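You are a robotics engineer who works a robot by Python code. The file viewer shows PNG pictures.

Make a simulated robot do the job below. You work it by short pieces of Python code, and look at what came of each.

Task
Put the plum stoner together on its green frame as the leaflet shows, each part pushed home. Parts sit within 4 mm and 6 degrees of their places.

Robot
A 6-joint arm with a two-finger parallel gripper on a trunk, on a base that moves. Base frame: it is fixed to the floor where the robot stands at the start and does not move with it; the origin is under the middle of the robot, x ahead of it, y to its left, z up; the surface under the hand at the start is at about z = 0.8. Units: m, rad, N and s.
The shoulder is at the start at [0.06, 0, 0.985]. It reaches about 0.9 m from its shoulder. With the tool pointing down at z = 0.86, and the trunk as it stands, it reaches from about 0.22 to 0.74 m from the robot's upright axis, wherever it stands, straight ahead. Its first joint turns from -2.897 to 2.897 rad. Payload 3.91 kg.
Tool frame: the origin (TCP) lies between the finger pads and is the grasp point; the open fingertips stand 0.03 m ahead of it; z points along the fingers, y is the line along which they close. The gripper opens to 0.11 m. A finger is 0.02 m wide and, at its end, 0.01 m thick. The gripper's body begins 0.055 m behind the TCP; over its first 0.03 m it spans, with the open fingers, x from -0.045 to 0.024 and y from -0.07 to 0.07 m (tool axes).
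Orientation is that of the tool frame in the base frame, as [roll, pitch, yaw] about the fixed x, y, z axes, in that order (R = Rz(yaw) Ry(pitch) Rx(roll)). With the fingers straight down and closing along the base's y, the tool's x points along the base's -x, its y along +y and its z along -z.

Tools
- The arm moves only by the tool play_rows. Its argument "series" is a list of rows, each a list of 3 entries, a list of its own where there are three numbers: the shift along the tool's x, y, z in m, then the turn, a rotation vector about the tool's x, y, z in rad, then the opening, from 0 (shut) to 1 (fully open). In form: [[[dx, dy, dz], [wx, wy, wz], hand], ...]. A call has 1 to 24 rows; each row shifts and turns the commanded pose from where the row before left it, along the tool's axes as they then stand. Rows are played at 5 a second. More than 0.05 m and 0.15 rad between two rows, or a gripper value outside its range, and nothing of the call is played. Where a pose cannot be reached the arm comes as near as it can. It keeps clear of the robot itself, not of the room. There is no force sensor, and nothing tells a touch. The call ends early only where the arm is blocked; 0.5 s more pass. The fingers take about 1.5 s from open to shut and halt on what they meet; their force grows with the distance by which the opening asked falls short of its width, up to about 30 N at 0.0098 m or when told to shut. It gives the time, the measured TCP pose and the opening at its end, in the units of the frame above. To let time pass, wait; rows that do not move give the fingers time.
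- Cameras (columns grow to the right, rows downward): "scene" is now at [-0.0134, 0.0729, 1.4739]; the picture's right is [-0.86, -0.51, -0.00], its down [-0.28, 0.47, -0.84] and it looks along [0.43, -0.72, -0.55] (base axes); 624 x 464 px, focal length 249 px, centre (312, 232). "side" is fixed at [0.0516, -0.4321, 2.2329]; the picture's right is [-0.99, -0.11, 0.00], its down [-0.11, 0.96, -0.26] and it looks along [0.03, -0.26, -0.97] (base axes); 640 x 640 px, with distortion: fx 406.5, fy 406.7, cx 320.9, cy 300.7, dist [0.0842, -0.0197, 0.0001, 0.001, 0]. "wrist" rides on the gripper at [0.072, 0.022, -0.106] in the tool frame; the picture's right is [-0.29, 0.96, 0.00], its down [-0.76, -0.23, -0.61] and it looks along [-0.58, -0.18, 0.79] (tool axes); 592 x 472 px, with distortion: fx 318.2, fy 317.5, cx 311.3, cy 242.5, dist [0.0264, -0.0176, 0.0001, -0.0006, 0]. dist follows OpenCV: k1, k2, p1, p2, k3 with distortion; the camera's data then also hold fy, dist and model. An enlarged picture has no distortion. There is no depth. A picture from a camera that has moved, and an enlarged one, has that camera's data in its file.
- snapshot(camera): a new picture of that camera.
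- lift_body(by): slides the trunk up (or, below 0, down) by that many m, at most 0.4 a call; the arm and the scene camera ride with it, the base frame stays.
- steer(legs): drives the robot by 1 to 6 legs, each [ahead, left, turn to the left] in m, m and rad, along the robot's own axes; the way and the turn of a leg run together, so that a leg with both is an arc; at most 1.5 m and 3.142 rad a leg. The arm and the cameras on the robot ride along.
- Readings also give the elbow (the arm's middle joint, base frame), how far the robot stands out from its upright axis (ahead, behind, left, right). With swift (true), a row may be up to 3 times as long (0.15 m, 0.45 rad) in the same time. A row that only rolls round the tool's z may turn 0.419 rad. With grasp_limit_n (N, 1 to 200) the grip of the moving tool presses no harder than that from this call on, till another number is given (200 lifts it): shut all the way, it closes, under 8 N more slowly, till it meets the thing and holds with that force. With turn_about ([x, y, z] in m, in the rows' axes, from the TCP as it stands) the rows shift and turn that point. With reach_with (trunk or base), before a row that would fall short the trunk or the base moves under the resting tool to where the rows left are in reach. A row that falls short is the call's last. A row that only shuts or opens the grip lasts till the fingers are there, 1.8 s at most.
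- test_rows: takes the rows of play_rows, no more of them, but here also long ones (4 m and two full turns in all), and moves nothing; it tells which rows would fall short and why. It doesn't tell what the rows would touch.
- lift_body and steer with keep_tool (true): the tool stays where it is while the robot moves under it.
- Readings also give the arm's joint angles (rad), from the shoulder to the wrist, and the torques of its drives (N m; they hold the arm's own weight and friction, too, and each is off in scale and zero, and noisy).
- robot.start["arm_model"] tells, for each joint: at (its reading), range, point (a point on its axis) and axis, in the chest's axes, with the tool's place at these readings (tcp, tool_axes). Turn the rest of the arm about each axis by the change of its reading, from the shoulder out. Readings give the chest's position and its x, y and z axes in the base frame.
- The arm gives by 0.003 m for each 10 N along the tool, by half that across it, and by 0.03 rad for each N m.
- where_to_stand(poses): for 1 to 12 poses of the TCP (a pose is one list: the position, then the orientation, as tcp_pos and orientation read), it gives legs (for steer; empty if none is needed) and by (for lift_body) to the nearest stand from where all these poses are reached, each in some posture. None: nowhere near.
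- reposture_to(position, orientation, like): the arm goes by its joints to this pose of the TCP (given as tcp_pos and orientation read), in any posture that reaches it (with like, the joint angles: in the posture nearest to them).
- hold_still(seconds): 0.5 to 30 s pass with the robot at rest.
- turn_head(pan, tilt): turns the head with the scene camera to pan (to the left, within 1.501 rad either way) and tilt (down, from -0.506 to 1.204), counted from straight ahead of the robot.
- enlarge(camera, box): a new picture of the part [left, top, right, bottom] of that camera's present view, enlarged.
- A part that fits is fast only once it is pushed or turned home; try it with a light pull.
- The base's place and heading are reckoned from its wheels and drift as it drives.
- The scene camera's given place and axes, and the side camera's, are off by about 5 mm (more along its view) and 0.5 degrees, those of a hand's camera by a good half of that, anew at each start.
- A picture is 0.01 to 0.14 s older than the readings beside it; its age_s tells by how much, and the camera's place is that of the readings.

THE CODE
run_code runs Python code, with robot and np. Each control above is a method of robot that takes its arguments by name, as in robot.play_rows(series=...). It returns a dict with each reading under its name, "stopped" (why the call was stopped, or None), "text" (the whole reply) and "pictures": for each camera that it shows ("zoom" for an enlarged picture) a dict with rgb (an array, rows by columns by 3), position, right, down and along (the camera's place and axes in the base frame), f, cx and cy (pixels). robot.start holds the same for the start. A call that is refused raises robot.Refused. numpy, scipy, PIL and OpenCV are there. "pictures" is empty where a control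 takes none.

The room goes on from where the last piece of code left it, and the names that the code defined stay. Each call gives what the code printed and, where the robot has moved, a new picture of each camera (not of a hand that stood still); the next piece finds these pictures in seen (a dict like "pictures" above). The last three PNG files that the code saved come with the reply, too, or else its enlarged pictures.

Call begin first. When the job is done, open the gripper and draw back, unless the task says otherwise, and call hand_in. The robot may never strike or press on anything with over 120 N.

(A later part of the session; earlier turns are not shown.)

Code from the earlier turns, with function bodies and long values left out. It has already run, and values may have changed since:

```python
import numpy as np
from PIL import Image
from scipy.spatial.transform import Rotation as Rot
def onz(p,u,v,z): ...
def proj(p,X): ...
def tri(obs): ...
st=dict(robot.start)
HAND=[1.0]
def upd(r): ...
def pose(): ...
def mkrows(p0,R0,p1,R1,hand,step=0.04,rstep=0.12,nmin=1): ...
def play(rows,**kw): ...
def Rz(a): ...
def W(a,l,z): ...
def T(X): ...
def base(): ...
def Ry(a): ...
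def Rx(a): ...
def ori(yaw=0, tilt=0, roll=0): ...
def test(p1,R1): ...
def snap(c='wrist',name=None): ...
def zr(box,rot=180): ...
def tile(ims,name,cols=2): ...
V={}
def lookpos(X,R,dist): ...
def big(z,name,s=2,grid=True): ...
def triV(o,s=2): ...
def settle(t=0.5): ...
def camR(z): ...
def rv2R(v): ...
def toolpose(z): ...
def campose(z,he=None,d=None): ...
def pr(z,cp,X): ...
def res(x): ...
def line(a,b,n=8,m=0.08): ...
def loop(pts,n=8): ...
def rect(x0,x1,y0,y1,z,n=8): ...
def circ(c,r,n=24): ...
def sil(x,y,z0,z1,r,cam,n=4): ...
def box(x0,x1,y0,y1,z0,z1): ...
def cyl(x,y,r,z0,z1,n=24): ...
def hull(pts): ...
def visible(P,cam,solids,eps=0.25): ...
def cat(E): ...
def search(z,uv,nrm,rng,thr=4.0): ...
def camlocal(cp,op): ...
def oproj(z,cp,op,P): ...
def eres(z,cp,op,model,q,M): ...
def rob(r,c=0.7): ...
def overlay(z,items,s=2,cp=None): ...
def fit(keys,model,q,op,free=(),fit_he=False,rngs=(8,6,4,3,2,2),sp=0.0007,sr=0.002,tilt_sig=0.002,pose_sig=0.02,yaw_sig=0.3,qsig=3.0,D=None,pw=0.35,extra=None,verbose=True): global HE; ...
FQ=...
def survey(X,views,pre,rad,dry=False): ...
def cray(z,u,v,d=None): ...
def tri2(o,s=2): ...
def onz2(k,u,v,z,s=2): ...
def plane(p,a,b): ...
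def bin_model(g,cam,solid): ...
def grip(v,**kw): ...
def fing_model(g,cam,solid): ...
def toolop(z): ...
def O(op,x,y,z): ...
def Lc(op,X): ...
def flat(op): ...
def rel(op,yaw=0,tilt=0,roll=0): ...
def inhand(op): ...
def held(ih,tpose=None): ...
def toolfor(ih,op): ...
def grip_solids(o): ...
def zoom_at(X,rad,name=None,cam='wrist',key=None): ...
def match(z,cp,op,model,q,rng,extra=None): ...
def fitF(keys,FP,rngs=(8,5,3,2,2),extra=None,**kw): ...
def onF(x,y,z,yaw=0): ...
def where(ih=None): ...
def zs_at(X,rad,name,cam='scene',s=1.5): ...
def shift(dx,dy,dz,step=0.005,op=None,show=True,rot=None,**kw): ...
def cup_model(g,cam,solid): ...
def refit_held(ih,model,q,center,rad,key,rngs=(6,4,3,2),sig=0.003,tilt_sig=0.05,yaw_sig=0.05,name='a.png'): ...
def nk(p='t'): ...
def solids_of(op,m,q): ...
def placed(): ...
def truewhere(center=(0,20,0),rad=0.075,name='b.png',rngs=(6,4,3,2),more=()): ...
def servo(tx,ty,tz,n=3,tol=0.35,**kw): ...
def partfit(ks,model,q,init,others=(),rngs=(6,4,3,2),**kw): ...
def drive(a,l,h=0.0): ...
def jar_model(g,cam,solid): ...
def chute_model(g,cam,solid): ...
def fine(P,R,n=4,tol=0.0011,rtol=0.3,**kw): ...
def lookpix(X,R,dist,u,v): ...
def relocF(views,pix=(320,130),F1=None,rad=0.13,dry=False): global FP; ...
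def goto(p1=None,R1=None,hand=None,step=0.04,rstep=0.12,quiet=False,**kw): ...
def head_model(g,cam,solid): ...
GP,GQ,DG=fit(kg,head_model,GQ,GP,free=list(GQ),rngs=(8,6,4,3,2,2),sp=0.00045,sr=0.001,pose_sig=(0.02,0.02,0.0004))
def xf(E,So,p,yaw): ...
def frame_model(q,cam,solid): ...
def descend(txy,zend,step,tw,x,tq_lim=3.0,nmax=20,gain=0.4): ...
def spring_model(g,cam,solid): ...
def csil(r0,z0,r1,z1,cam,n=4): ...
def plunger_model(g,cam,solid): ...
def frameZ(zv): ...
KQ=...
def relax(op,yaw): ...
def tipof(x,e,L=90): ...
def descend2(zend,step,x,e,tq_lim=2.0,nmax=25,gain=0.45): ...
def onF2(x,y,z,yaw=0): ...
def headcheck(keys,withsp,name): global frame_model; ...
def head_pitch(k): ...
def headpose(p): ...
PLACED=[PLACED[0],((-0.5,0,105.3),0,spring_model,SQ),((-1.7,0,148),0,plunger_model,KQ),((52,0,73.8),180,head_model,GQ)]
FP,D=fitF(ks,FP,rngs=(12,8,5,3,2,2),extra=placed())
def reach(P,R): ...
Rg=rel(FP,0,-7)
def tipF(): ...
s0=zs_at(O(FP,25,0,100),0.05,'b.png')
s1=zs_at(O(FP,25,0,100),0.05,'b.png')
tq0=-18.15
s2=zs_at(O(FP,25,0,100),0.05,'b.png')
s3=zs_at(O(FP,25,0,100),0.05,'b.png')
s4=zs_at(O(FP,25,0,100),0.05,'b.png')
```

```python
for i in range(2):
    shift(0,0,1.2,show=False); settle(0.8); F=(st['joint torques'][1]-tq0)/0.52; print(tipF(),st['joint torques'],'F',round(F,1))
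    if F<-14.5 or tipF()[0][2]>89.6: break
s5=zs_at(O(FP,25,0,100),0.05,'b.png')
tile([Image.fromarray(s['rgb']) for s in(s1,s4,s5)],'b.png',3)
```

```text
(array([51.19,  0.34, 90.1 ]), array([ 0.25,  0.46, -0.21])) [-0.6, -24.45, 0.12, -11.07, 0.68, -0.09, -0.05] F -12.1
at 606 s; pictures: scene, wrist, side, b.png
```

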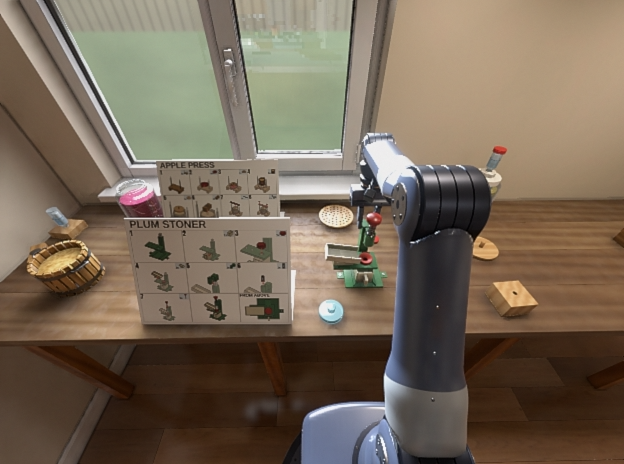

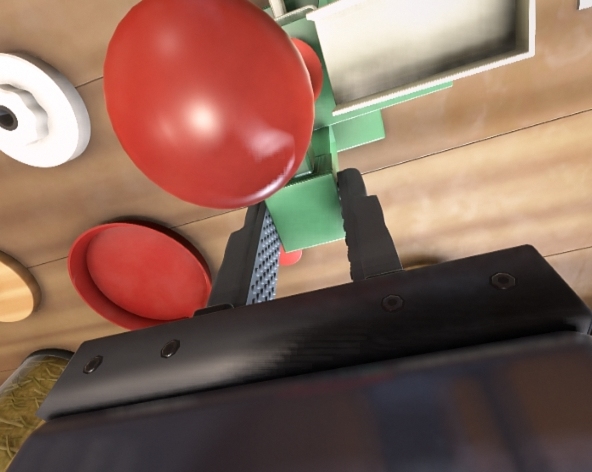

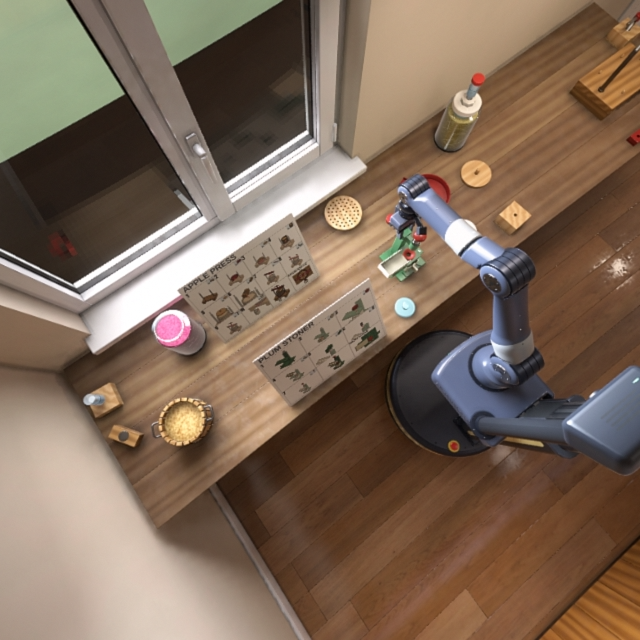

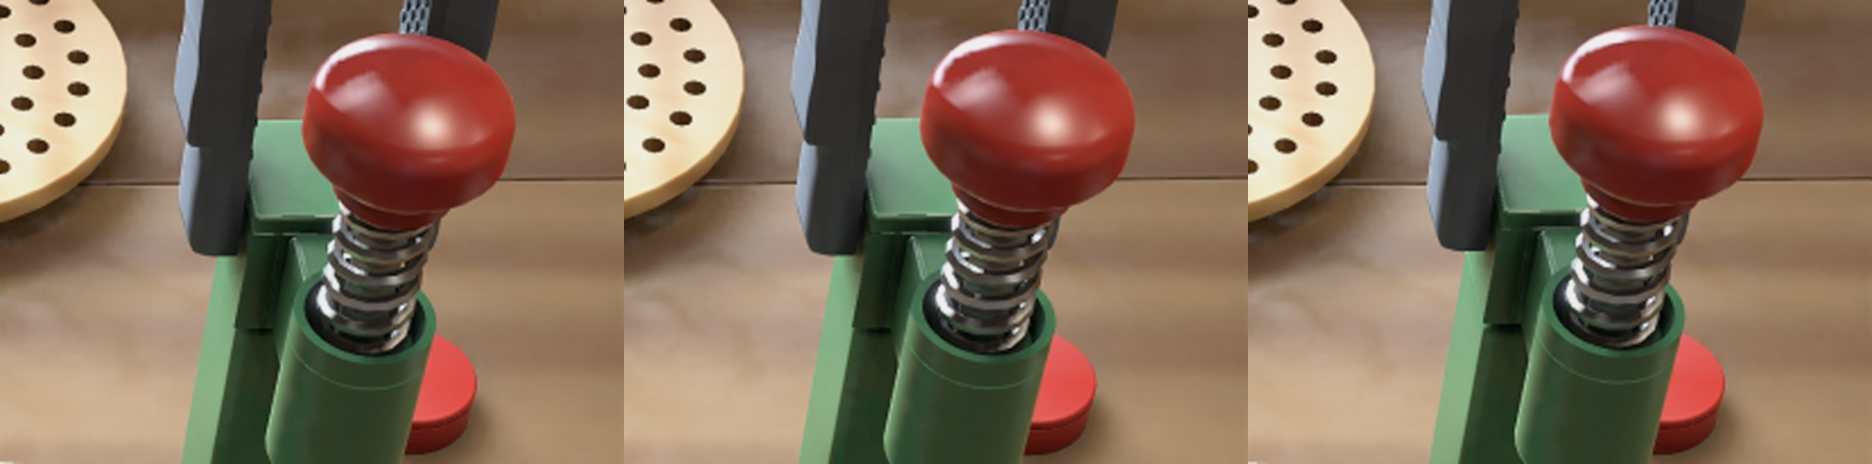

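```python
def tipF(): 
    p,R=pose(); return Lc(FP,p+R[:,2]*0.03).round(2), (FP[1].T@Rot.from_matrix(R@Rg.T).as_rotvec(degrees=True)).round(2)
def rep(): 
    F=(st['joint torques'][1]-tq0)/0.52; print(tipF(),st['joint torques'],'F',round(F,1),st['opening']); return F
rep()
shift(0,0,-1.7,show=False); settle(); rep()
shift(0,0,-1.7,show=False); settle(); rep()
grip(0,grasp_limit_n=200); settle(); rep()
s6=zs_at(O(FP,25,0,100),0.05,'b.png')
shift(0.5,0,0,rot=[0,1.0,0],show=False); settle(); rep()
s7=zs_at(O(FP,25,0,100),0.05,'b.png')
tile([Image.fromarray(s['rgb']) for s in(s1,s6,s7)],'b.png',3)
```

```text
(array([51.19,  0.34, 90.1 ]), array([-0.15,  0.51, -0.21])) [-0.6, -24.45, 0.12, -11.07, 0.68, -0.09, -0.05] F -12.1 0.032
(array([51.21,  0.29, 90.09]), array([-0.37,  0.33, -0.24])) [-0.7, -23.19, -0.1, -10.36, 0.69, -0.19, 0.05] F -9.7 0.032
(array([51.18,  0.35, 90.07]), array([-0.26,  0.11, -0.25])) [-0.82, -22.7, -0.32, -9.51, 0.66, 0.27, -0.04] F -8.8 0.032
opening 0.0321
(array([51.12,  0.29, 90.08]), array([-0.37,  0.22, -0.18])) [-1.33, -21.05, -0.39, -8.54, 0.67, 0.28, 0.01] F -5.6 0.0321
(array([51.25,  0.34, 90.25]), array([-0.14,  1.19, -0.27])) [-1.16, -21.4, -0.38, -7.74, 0.66, 0.31, 0.0] F -6.2 0.0321
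at 610 s; pictures: scene, wrist, side, b.png
```

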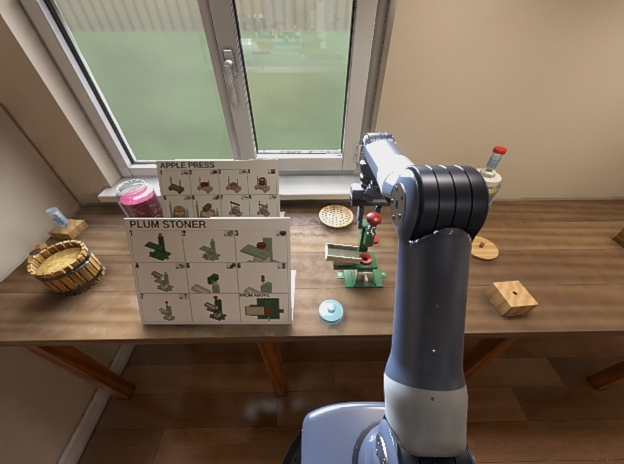

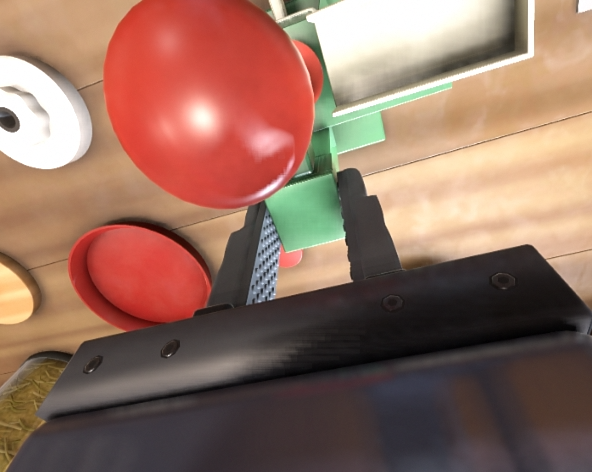

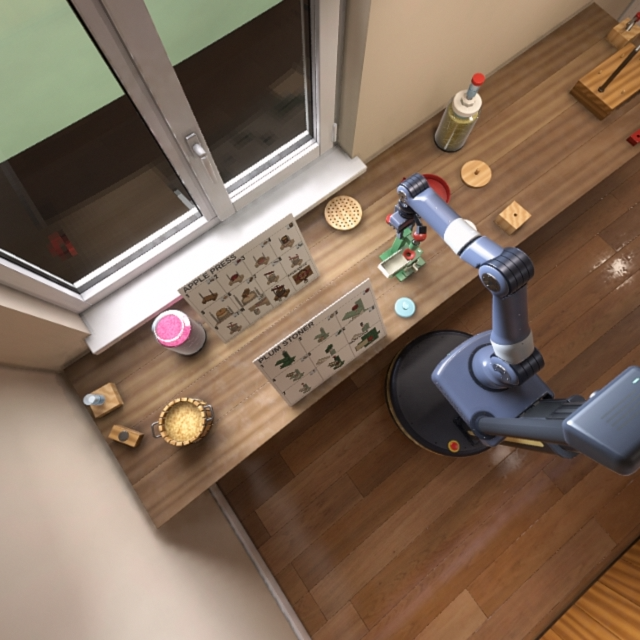

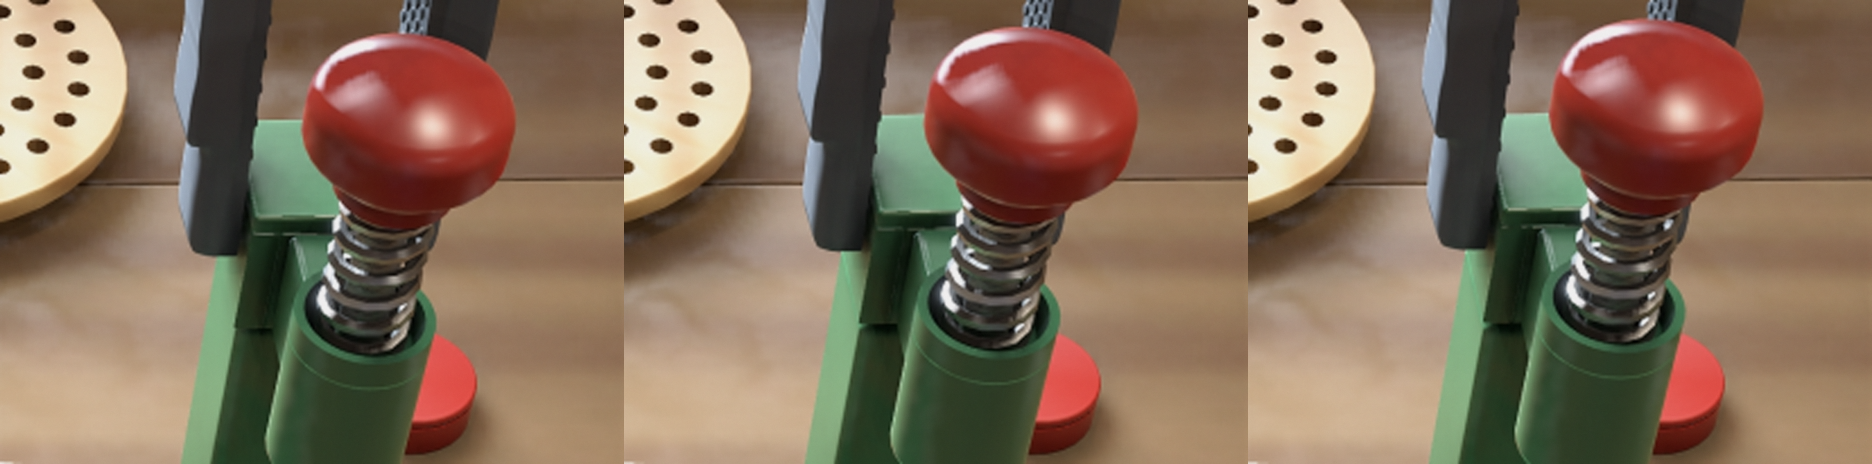

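```python
shift(0.5,0,-1.2,rot=[0,0.85,0],show=False); settle(); rep()
for i in range(10):
    shift(0,0,-1.5,show=False); settle(); F=rep()
    if F>23: break
s8=zs_at(O(FP,25,0,100),0.05,'b.png')
tile([Image.fromarray(s['rgb']) for s in(s1,s7,s8)],'b.png',3)
```

```text
(array([51.33,  0.24, 90.28]), array([-0.31,  1.59, -0.19])) [-0.14, -18.97, -0.54, -6.78, 0.34, 0.17, 0.02] F -1.6 0.0321
(array([51.26,  0.31, 90.28]), array([-0.31,  1.59, -0.19])) [-0.94, -17.96, -0.44, -6.45, 0.66, 0.15, 0.03] F 0.4 0.0321
(array([51.82, -0.07, 90.38]), array([-0.48,  1.6 , -0.16])) [-1.08, -16.28, -0.1, -4.72, 0.78, -0.14, -0.03] F 3.6 0.0321
(array([50.98,  0.88, 88.38]), array([-0.31,  1.59, -0.19])) [-0.29, -14.86, -0.09, -4.16, 0.43, -0.13, -0.05] F 6.3 0.0321
(array([51.33,  0.24, 87.58]), array([-0.31,  1.59, -0.19])) [-0.01, -13.89, -0.07, -4.44, 0.31, -0.21, 0.06] F 8.2 0.0321
(array([51.23,  0.2 , 87.48]), array([-0.26,  1.65, -0.19])) [-0.18, -12.17, 0.02, -3.06, 0.34, -0.27, -0.02] F 11.5 0.0321
(array([51.23,  0.2 , 87.38]), array([-0.26,  1.65, -0.19])) [-0.02, -12.03, -0.3, -2.35, 0.31, -0.42, 0.06] F 11.8 0.0321
(array([51.29,  0.39, 87.37]), array([ 0.09,  1.54, -0.24])) [0.23, -9.68, -0.18, -1.63, 0.21, -0.58, -0.03] F 16.3 0.0321
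(array([51.36,  0.31, 87.37]), array([ 0.09,  1.54, -0.24])) [-0.02, -8.93, -0.54, -0.76, 0.28, -0.6, 0.03] F 17.7 0.0321
(array([51.3 ,  0.21, 87.28]), array([-0.09,  1.65, -0.1 ])) [-0.54, -6.52, 0.03, 0.46, 0.3, -0.77, -0.04] F 22.4 0.0321
(array([50.87, -0.13, 86.88]), array([-0.2 ,  1.65, -0.09])) [-0.25, -5.15, -0.33, 1.46, 0.24, -0.8, -0.01] F 25.0 0.0321
at 620 s; pictures: scene, wrist, side, b.png
```

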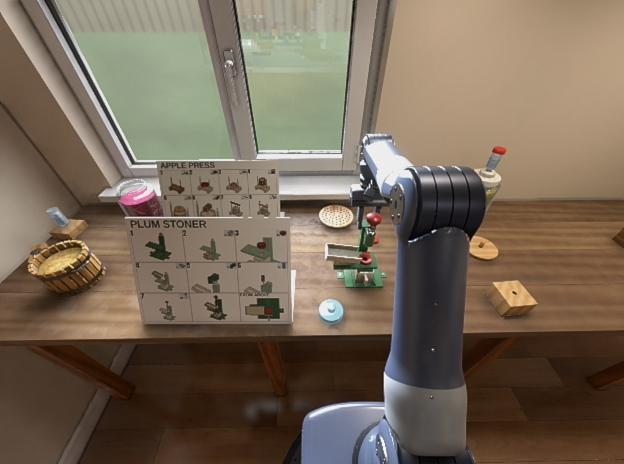

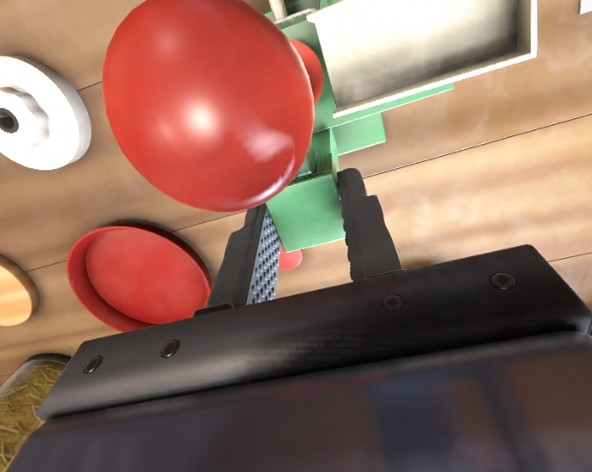

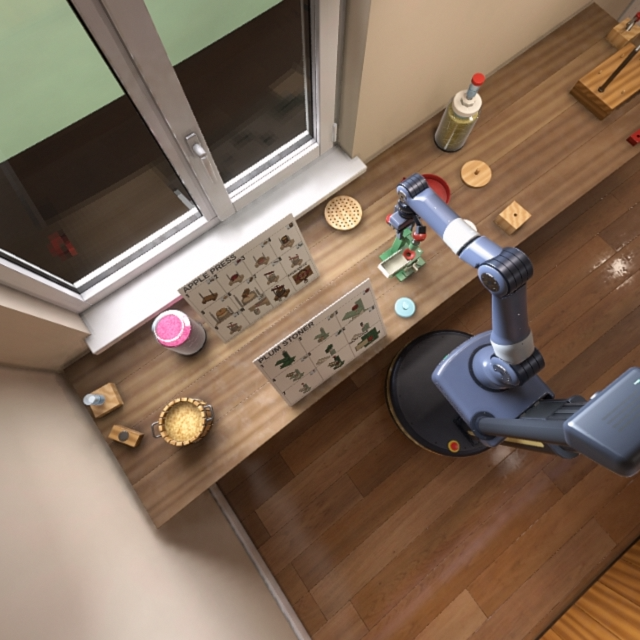

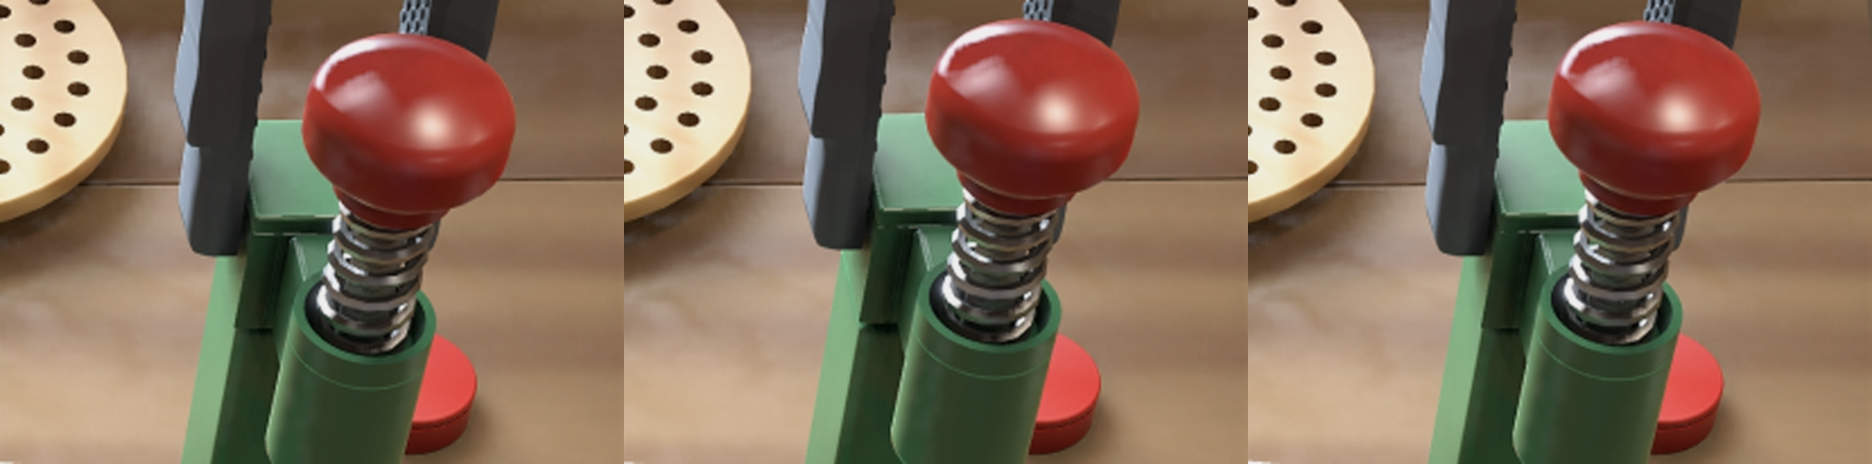

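```python
for i in range(16):
    shift(0,0,1.5 if i<6 else 1.2,show=False); settle(); F=rep()
    if F<-14.5 or tipF()[0][2]>88.8: break
s9=zs_at(O(FP,25,0,100),0.05,'b.png')
tile([Image.fromarray(s['rgb']) for s in(s1,s8,s9)],'b.png',3)
```

```text
(array([50.94, -0.2 , 86.88]), array([-0.2 ,  1.65, -0.09])) [0.44, -6.09, -0.71, 0.93, 0.25, -0.74, 0.05] F 23.2 0.0321
(array([50.94, -0.2 , 86.88]), array([-0.2 ,  1.65, -0.09])) [0.0, -7.27, -0.24, -0.03, 0.28, -0.68, -0.01] F 20.9 0.0321
(array([50.94, -0.2 , 86.88]), array([-0.2 ,  1.65, -0.09])) [0.65, -9.58, 0.12, -0.84, 0.24, -0.58, 0.06] F 16.5 0.0321
(array([50.94, -0.2 , 86.88]), array([-0.2 ,  1.65, -0.09])) [-0.17, -12.23, -0.21, -2.24, 0.33, 0.24, 0.03] F 11.4 0.0321
(array([50.97, -0.16, 86.88]), array([-0.14,  1.59, -0.27])) [-0.03, -13.01, -0.28, -2.96, 0.21, -0.17, -0.02] F 9.9 0.0321
(array([50.94, -0.16, 86.88]), array([-0.14,  1.65, -0.27])) [0.18, -14.99, -0.02, -4.03, 0.27, -0.13, 0.07] F 6.1 0.0321
(array([50.94, -0.16, 86.88]), array([-0.14,  1.65, -0.27])) [0.08, -16.04, -0.61, -5.15, 0.22, -0.05, -0.01] F 4.1 0.0321
(array([50.97, -0.16, 86.88]), array([-0.14,  1.59, -0.27])) [0.26, -17.12, -0.31, -5.11, 0.26, 0.57, 0.04] F 2.0 0.0321
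(array([50.97, -0.16, 86.88]), array([-0.14,  1.59, -0.27])) [0.22, -17.2, -0.3, -5.47, 0.28, 0.73, 0.03] F 1.8 0.0321
(array([50.97, -0.16, 86.88]), array([-0.14,  1.59, -0.27])) [0.46, -19.99, -0.45, -6.87, 0.28, 1.0, -0.04] F -3.5 0.0321
(array([50.97, -0.16, 86.88]), array([-0.14,  1.59, -0.27])) [-0.31, -22.15, 0.04, -8.29, 0.27, 0.56, 0.0] F -7.7 0.0321
(array([50.97, -0.16, 86.88]), array([-0.14,  1.59, -0.27])) [-0.07, -24.01, 0.0, -9.15, 0.23, 0.53, 0.0] F -11.3 0.0321
(array([50.9 , -0.14, 87.48]), array([-0.26,  1.6 , -0.25])) [0.26, -24.89, -0.2, -10.16, 0.22, 0.71, 0.03] F -13.0 0.0321
(array([51.47,  0.13, 89.08]), array([-0.26,  1.6 , -0.25])) [0.29, -24.19, -0.41, -10.04, 0.21, 0.6, -0.04] F -11.6 0.0321
at 633 s; pictures: scene, wrist, side, b.png
```

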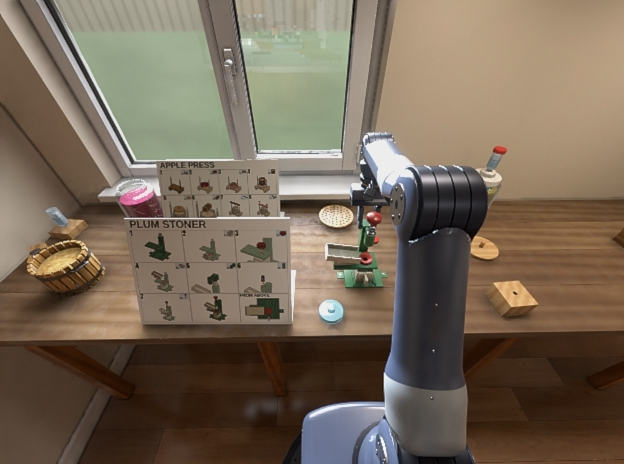

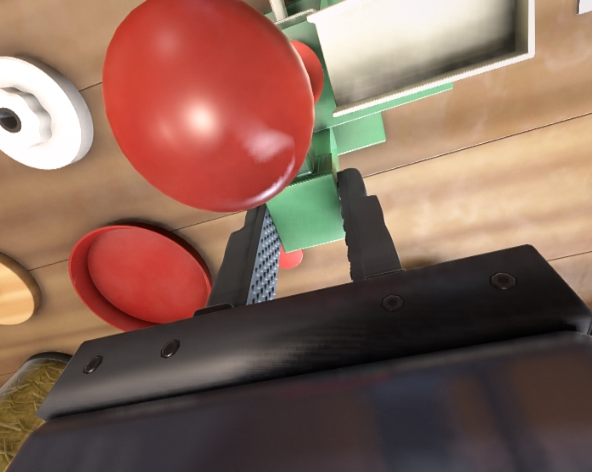

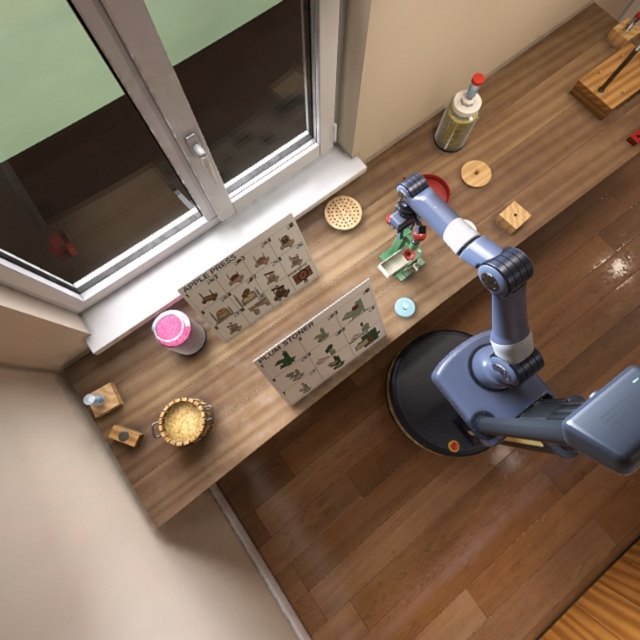

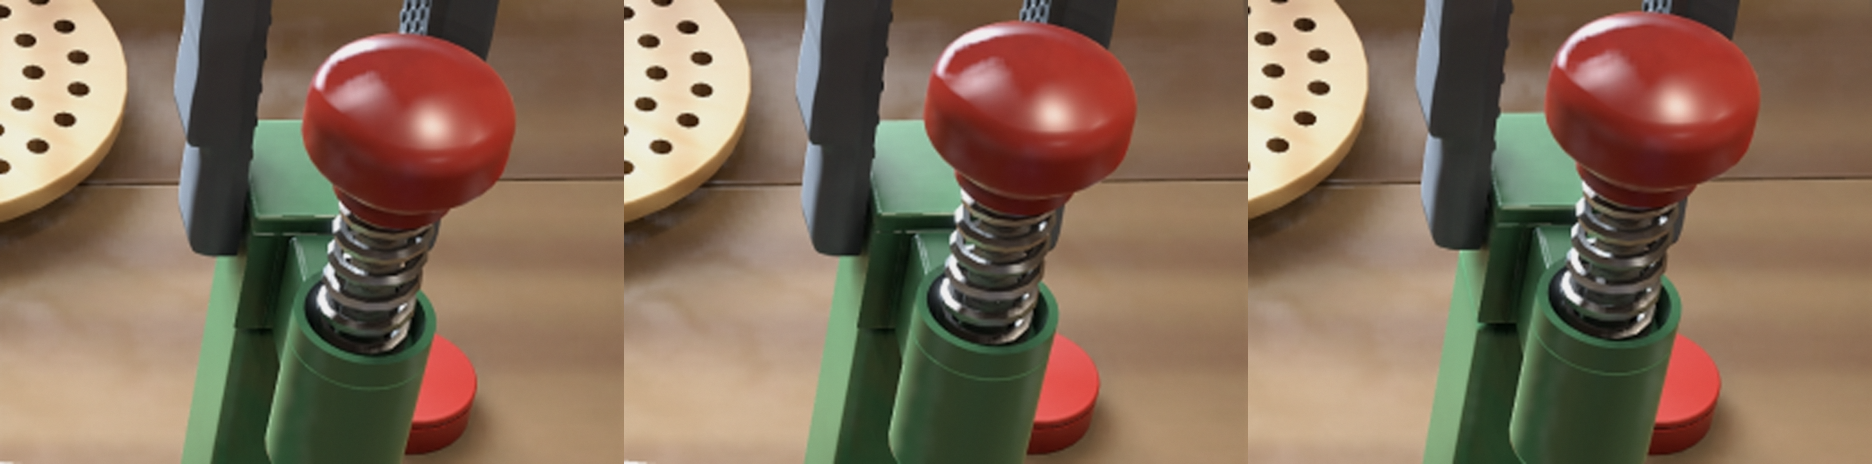

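```python
for i in range(18):
    shift(0,0,-2.0,show=False); settle(); F=rep()
    if F>29: break
s10=zs_at(O(FP,25,0,100),0.05,'b.png')
for i in range(14):
    shift(0,0,2.0 if F>8 else 1.2,show=False); settle(); F=rep()
    if F<1.5: break
s11=zs_at(O(FP,25,0,100),0.05,'b.png')
tile([Image.fromarray(s['rgb']) for s in(s8,s10,s11)],'b.png',3)
```

```text
(array([51.47,  0.13, 89.08]), array([-0.26,  1.6 , -0.25])) [0.13, -20.21, -0.23, -8.23, 0.19, 0.24, 0.02] F -4.0 0.0321
(array([51.47,  0.13, 89.08]), array([-0.26,  1.6 , -0.25])) [-0.3, -17.59, -0.45, -6.04, 0.27, 0.13, -0.03] F 1.1 0.0321
(array([51.47,  0.13, 89.08]), array([-0.26,  1.6 , -0.25])) [0.23, -15.95, -0.56, -4.8, 0.25, 0.09, 0.01] F 4.2 0.0321
(array([51.53,  0.13, 88.67]), array([-0.26,  1.48, -0.25])) [-0.16, -14.23, 0.13, -3.35, 0.26, -0.09, 0.02] F 7.5 0.0321
(array([50.61, -0.42, 86.38]), array([-0.26,  1.6 , -0.25])) [-0.21, -13.87, -0.31, -3.53, 0.21, -0.07, 0.01] F 8.2 0.0321
(array([50.61, -0.36, 86.38]), array([-0.14,  1.59, -0.27])) [0.58, -11.51, -0.64, -2.59, 0.25, -0.24, 0.04] F 12.8 0.0321
(array([50.68, -0.43, 86.38]), array([-0.14,  1.59, -0.27])) [-0.04, -10.43, -0.4, -1.86, 0.26, -0.38, 0.08] F 14.8 0.0321
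(array([50.67, -0.36, 86.37]), array([-0.14,  1.48, -0.27])) [0.13, -8.3, -0.14, 0.19, 0.2, -0.05, 0.02] F 18.9 0.0321
(array([50.6 , -0.43, 86.37]), array([-0.14,  1.48, -0.27])) [0.1, -6.09, 0.1, 2.04, 0.31, -0.15, 0.04] F 23.2 0.0321
(array([50.69, -0.47, 86.26]), array([-0.2 ,  1.31, -0.2 ])) [-0.28, -4.27, 0.13, 3.09, 0.24, -0.2, 0.09] F 26.7 0.0321
(array([50.84, -0.43, 86.03]), array([-0.14,  1.02, -0.27])) [0.15, -1.74, 0.03, 4.39, 0.23, -0.36, -0.04] F 31.6 0.0319
(array([50.81, -0.43, 86.04]), array([-0.14,  1.08, -0.27])) [0.2, -3.58, -0.03, 1.91, 0.3, -0.85, 0.0] F 28.0 0.0319
(array([50.81, -0.43, 86.04]), array([-0.14,  1.08, -0.27])) [0.24, -4.33, 0.01, 1.35, 0.21, -0.79, -0.03] F 26.6 0.0319
(array([50.81, -0.43, 86.04]), array([-0.14,  1.08, -0.27])) [0.32, -6.14, 0.34, 0.21, 0.23, -0.59, -0.01] F 23.1 0.0319
(array([50.81, -0.43, 86.04]), array([-0.14,  1.08, -0.27])) [-0.13, -9.58, -0.31, -0.75, 0.25, -0.42, 0.04] F 16.5 0.0319
(array([50.81, -0.43, 86.04]), array([-0.14,  1.08, -0.27])) [0.04, -11.43, 0.01, -2.05, 0.19, -0.29, 0.01] F 12.9 0.0319
(array([50.81, -0.43, 86.04]), array([-0.14,  1.08, -0.27])) [1.04, -13.38, 0.12, -2.84, -0.13, 0.44, -0.04] F 9.2 0.0319
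(array([50.83, -0.44, 86.05]), array([-0.15,  1.31, -0.15])) [1.47, -16.36, -0.68, -4.91, -0.18, 0.14, -0.05] F 3.4 0.0319
(array([50.77, -0.44, 86.06]), array([-0.15,  1.42, -0.15])) [0.5, -17.89, -0.58, -5.82, 0.18, 0.2, 0.03] F 0.5 0.0319
at 650 s; pictures: scene, wrist, side, b.png
```

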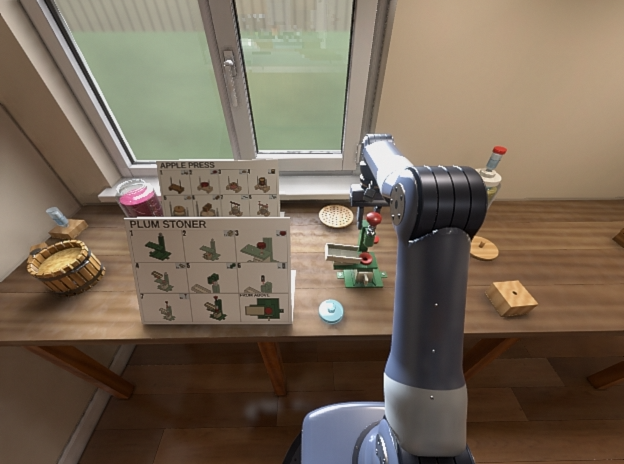

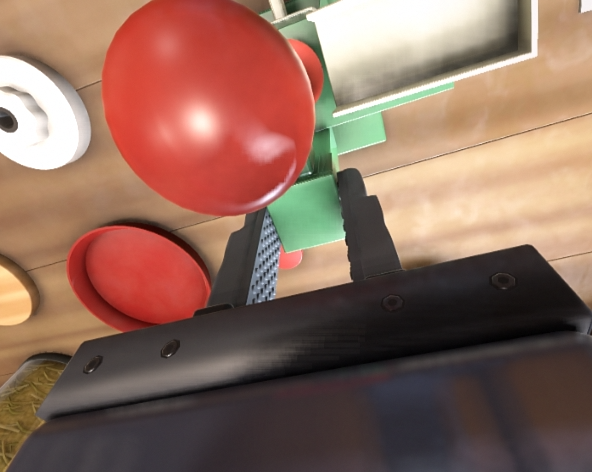

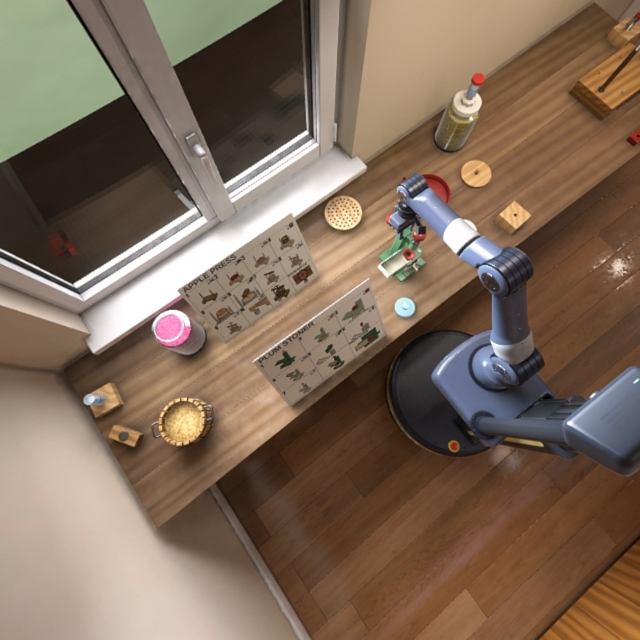

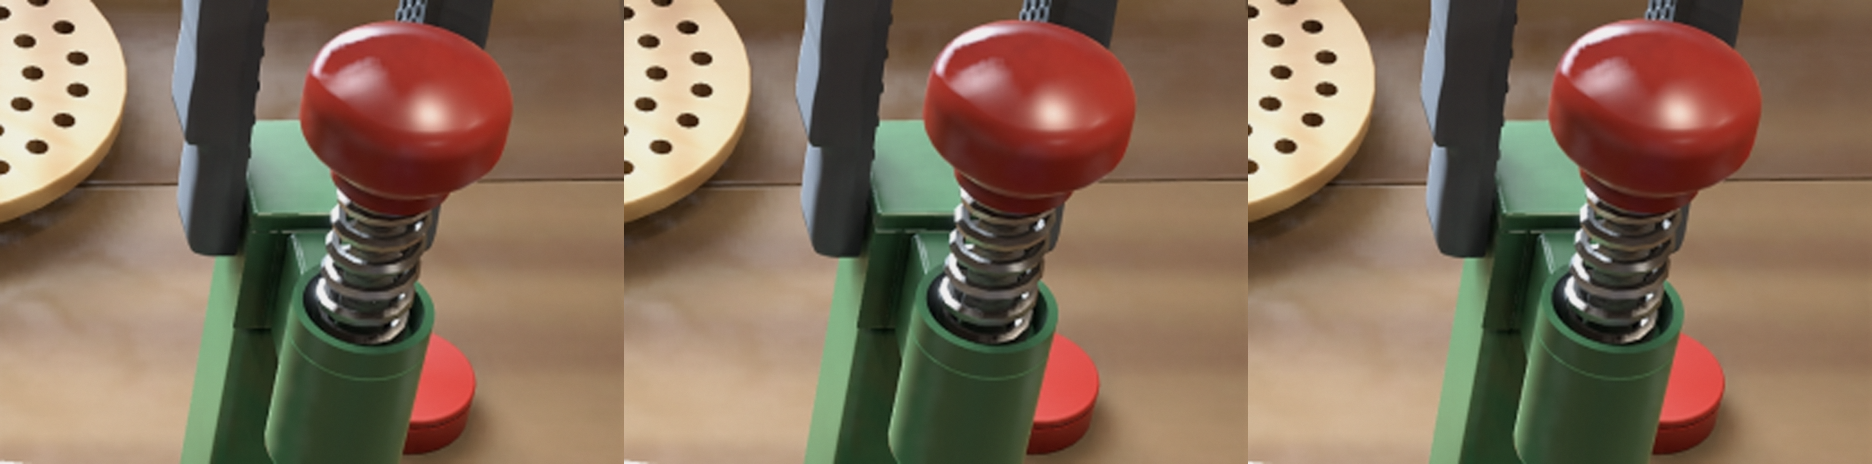

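```python
grip(0.48); settle(); rep()
s12=zs_at(O(FP,25,0,100),0.05,'b.png')
p,R=pose()
goto(p+FP[1]@np.array([0.003,0,0.04]),R,step=0.01)
goto(p+FP[1]@np.array([0.003,0,0.14]),R,step=0.025)
settle()
s13=zs_at(O(FP,25,0,100),0.05,'b.png')
tile([Image.fromarray(s['rgb']) for s in(s0,s12,s13)],'b.png',3)
print(PLACED)
```

```text
opening 0.0527
(array([51.36, -0.09, 86.1 ]), array([-0.26,  1.94, -0.14])) [1.07, -18.62, -0.54, -6.43, -0.05, 0.15, 0.02] F -0.9 0.0527
at [ 0.6452 -0.8307  1.0322] err [-0.8  1.4 -1.2] rot [0. 0. 0.] open 0.0527
at [ 0.6441 -0.8333  1.1341] err [-1.9 -1.3  0.7] rot [0. 0. 0.] open 0.0527
[((1.0, 1.0, -68.2), 0, <function bin_model at 0x7f9c8c667880>, {'L': np.float64(35.83661287552652), 'Wd': 25.8, 'h': 49.5, 't': 1.8, 'hx': np.float64(-59.393498421921436), 'hw': np.float64(4.016918124002741), 'h0': np.float64(20.165156385430656), 'h1': np.float64(41.32957473552035), 'Lb': np.float64(35.79375211657199), 'Wb': np.float64(25.792214688826963)}), ((-0.5, 0, 105.3), 0, <function spring_model at 0x7f9c8c667420>, {'r': np.float64(9.607737997156633), 'ri': np.float64(6.979798462681057), 'h': np.float64(39.43159470680411), 'zb': np.float64(3.5898248404873634)}), ((-1.7, 0, 148), 0, <function plunger_model at 0x7f9c8bc41440>, {'rr': np.float64(4.963778071751831), 'r0': np.float64(11.896302814137472), 'z1': np.float64(3.8171543242576815), 'r2': np.float64(19.72440275245104), 'z2': np.float64(12.34579854656495), 'r3': np.float64(19.82657175473748), 'z3': np.float64(22.183536265844367), 'r4': np.float64(17.415180902422524), 'z4': np.float64(25.32823241651447), 'z5': 29.5, 'Lv': 92, 'L': 93}), ((52, 0, 73.8), 180, <function head_model at 0x7f9c8bcb1620>, {'b': np.float64(15.836408482341024), 'h': np.float64(33.61833173061283), 'bx': np.float64(52.02634641895017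), 'r': np.float64(14.503644366974273), 'ht': np.float64(40.91113927853052), 'rc': np.float64(12.340523278470236), 'hc': np.float64(32.842564721933826), 'rb': np.float64(6.1260572225171055), 'aw': np.float64(7.422294711874663), 'az0': np.float64(1.2332219970807612), 'az1': np.float64(29.319133185169946)})]
at 655 s; pictures: scene, wrist, side, b.png
```

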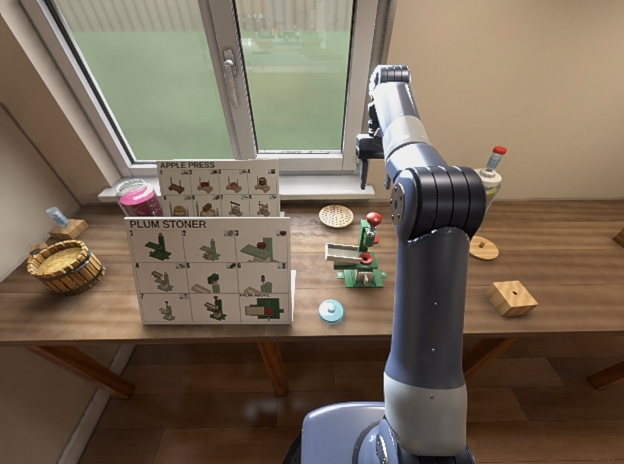

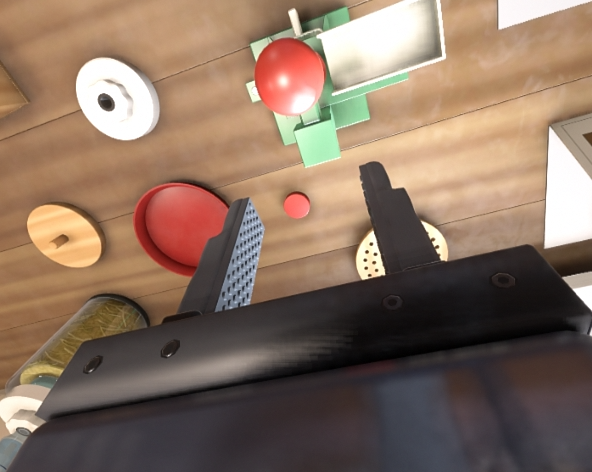

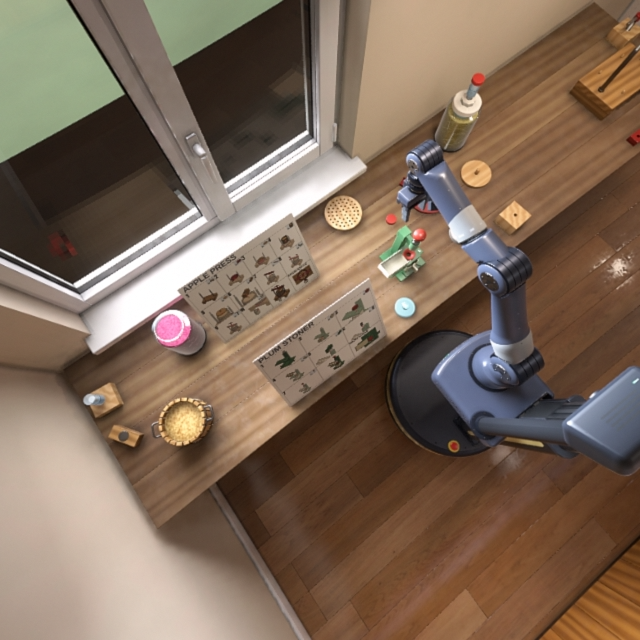

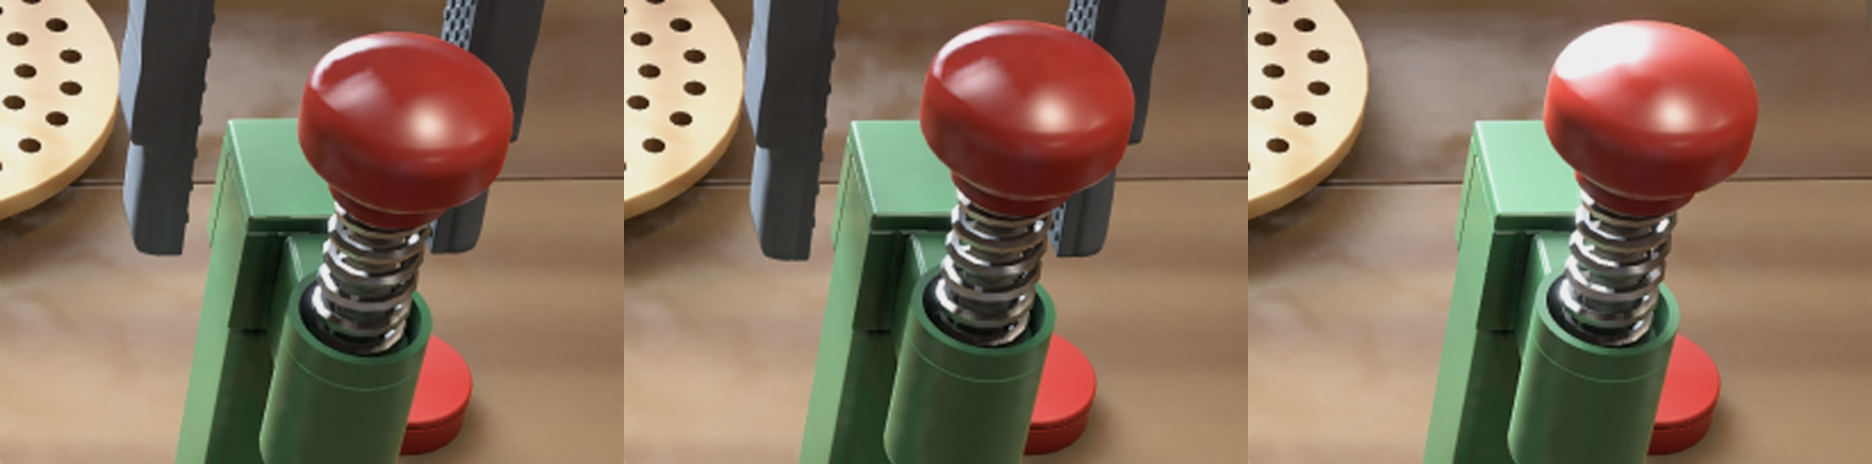

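```python
am=robot.start['arm_model']; print(am)
print(st['joint angles'])
def chain(poses):
    p0,R0=pose(); rows=[]
    for P,R in poses:
        rows+=mkrows(p0,R0,np.array(P,float),R,HAND[0],0.12,0.3); p0,R0=P,R
    return len(rows),robot.test_rows(series=rows[:24])['text']
for yw in(45,60,75,90):
    Rs=rel(FP,yw,70); tipS=O(FP,0,0,130.5)+Rs[:,2]*0.006; Ps=tipS-Rs[:,2]*0.03
    Pa=Ps-Rs[:,2]*0.09
    R1=rel(FP,yw,20); P1=Pa+[0,0,0.11]
    print(yw,T(Pa),chain([(P1,R1),(Pa+[0,0,0.03],Rs),(Pa,Rs),(Ps,Rs),(Ps+[0,0,0.015],Rs)]))
```

```text
{'at': [1.42541, 0.41661, 0.0, 1.06413, -0.00017, 1.66086, -1.42558], 'range': [[-2.86234, 2.86234], [-1.46608, 2.05949], [0.0, 0.0], [0.03491, 2.6529], [-2.86234, 2.86234], [-2.00713, 2.00713], [-3.00197, 3.00197]], 'point': [[0.0601, 0.0004, -0.1655], [0.0602, 0.0005, 0.0002], [0.0666, -0.0432, 0.1], [0.0776, -0.1179, 0.3452], [0.0935, -0.2265, 0.3251], [0.1264, -0.4517, 0.3458], [0.1264, -0.4517, 0.2758]], 'axis': [[-0.0002, -0.0005, -1.0], [0.9895, 0.1448, -0.0002], [0.0, 0.0, 0.0], [0.9895, 0.1448, -0.0002], [0.1442, -0.9854, 0.0905], [0.9895, 0.1448, -0.0003], [-0.0002, -0.0006, -1.0]], 'slides': [False, False, False, False, False, False, False], 'tcp': [0.1264, -0.4518, 0.1408], 'tool_axes': [[-1.0, 0.0, 0.0002], [0.0, 1.0, -0.0006], [-0.0002, -0.0006, -1.0]]}
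[0.014, 0.763, 0.0, 0.515, -0.009, 2.018, -0.026]
45 [ 0.513  -0.911   1.0472] (10, 'every row is in reach')
60 [ 0.5356 -0.9275  1.0472] (10, 'every row is in reach')
75 [ 0.5617 -0.9376  1.0472] (11, 'every row is in reach')
90 [ 0.5895 -0.9406  1.0472] (12, 'every row is in reach')
at 655 s; pictures: scene, wrist, side
```

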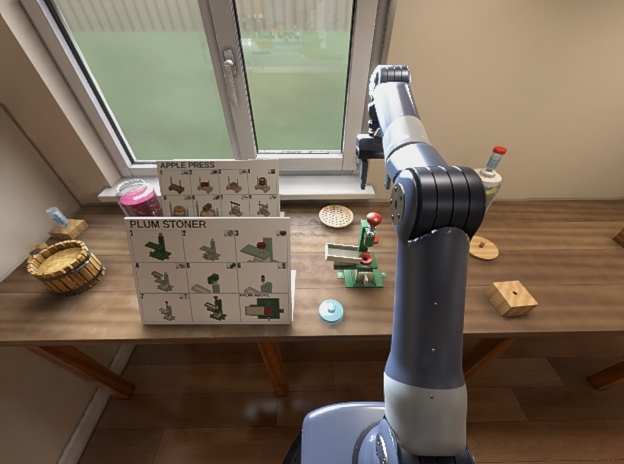

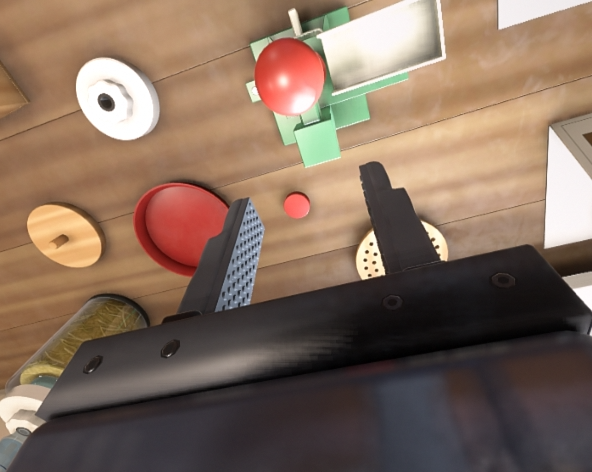

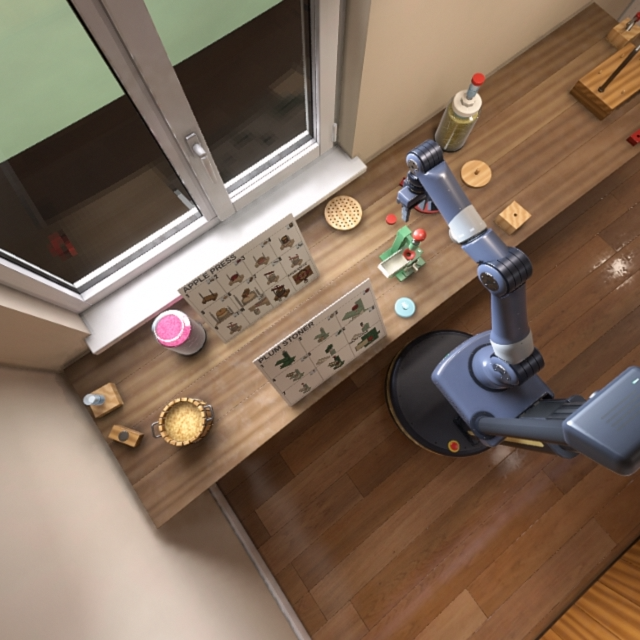

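```python
yw=60
Rs=rel(FP,yw,70); tipS=O(FP,0,0,131)+Rs[:,2]*0.006; Ps=tipS-Rs[:,2]*0.03; Pa=Ps-Rs[:,2]*0.09
goto(Pa+[0,0,0.11],rel(FP,yw,20),hand=0.40)
settle(); k1=nk('k'); zoom_at(O(FP,15,10,70),0.14,key=k1)
goto(Pa+[0,0,0.05],rel(FP,yw,45))
settle(); k2=nk('k'); zoom_at(O(FP,15,10,70),0.14,key=k2)
goto(Pa+[0,0,0.0],Rs,step=0.02)
settle(); k3=nk('k'); zoom_at(O(FP,15,10,80),0.14,key=k3)
print(st['joint angles'])
PLACED[1]=((0,0,106.6),)+PLACED[1][1:]; PLACED[2]=((0,0,149.3),)+PLACED[2][1:]
ks=[k1,k2,k3]
tile([overlay(V[k],[(FP,frame_model,FQ),(headpose(0),head_model,GQ),(onF(0,0,149.3),plunger_model,KQ)],s=1) for k in ks],'a.png',3)
```

```text
at [ 0.5369 -0.9291  1.1572] err [ 1.3 -1.6 -0.5] rot [0.06 0.   0.24] open 0.0437
at [ 0.5362 -0.9268  1.0998] err [0.5 0.7 2.1] rot [-0.05 -0.05 -0.24] open 0.0437
at [ 0.5356 -0.9281  1.0458] err [-0.  -0.6 -1.9] rot [ 0.31 -0.07 -0.15] open 0.0437
[0.691, 0.511, 0.0, 1.609, 1.183, 1.538, -2.145]
at 662 s; pictures: scene, wrist, side, a.png
```

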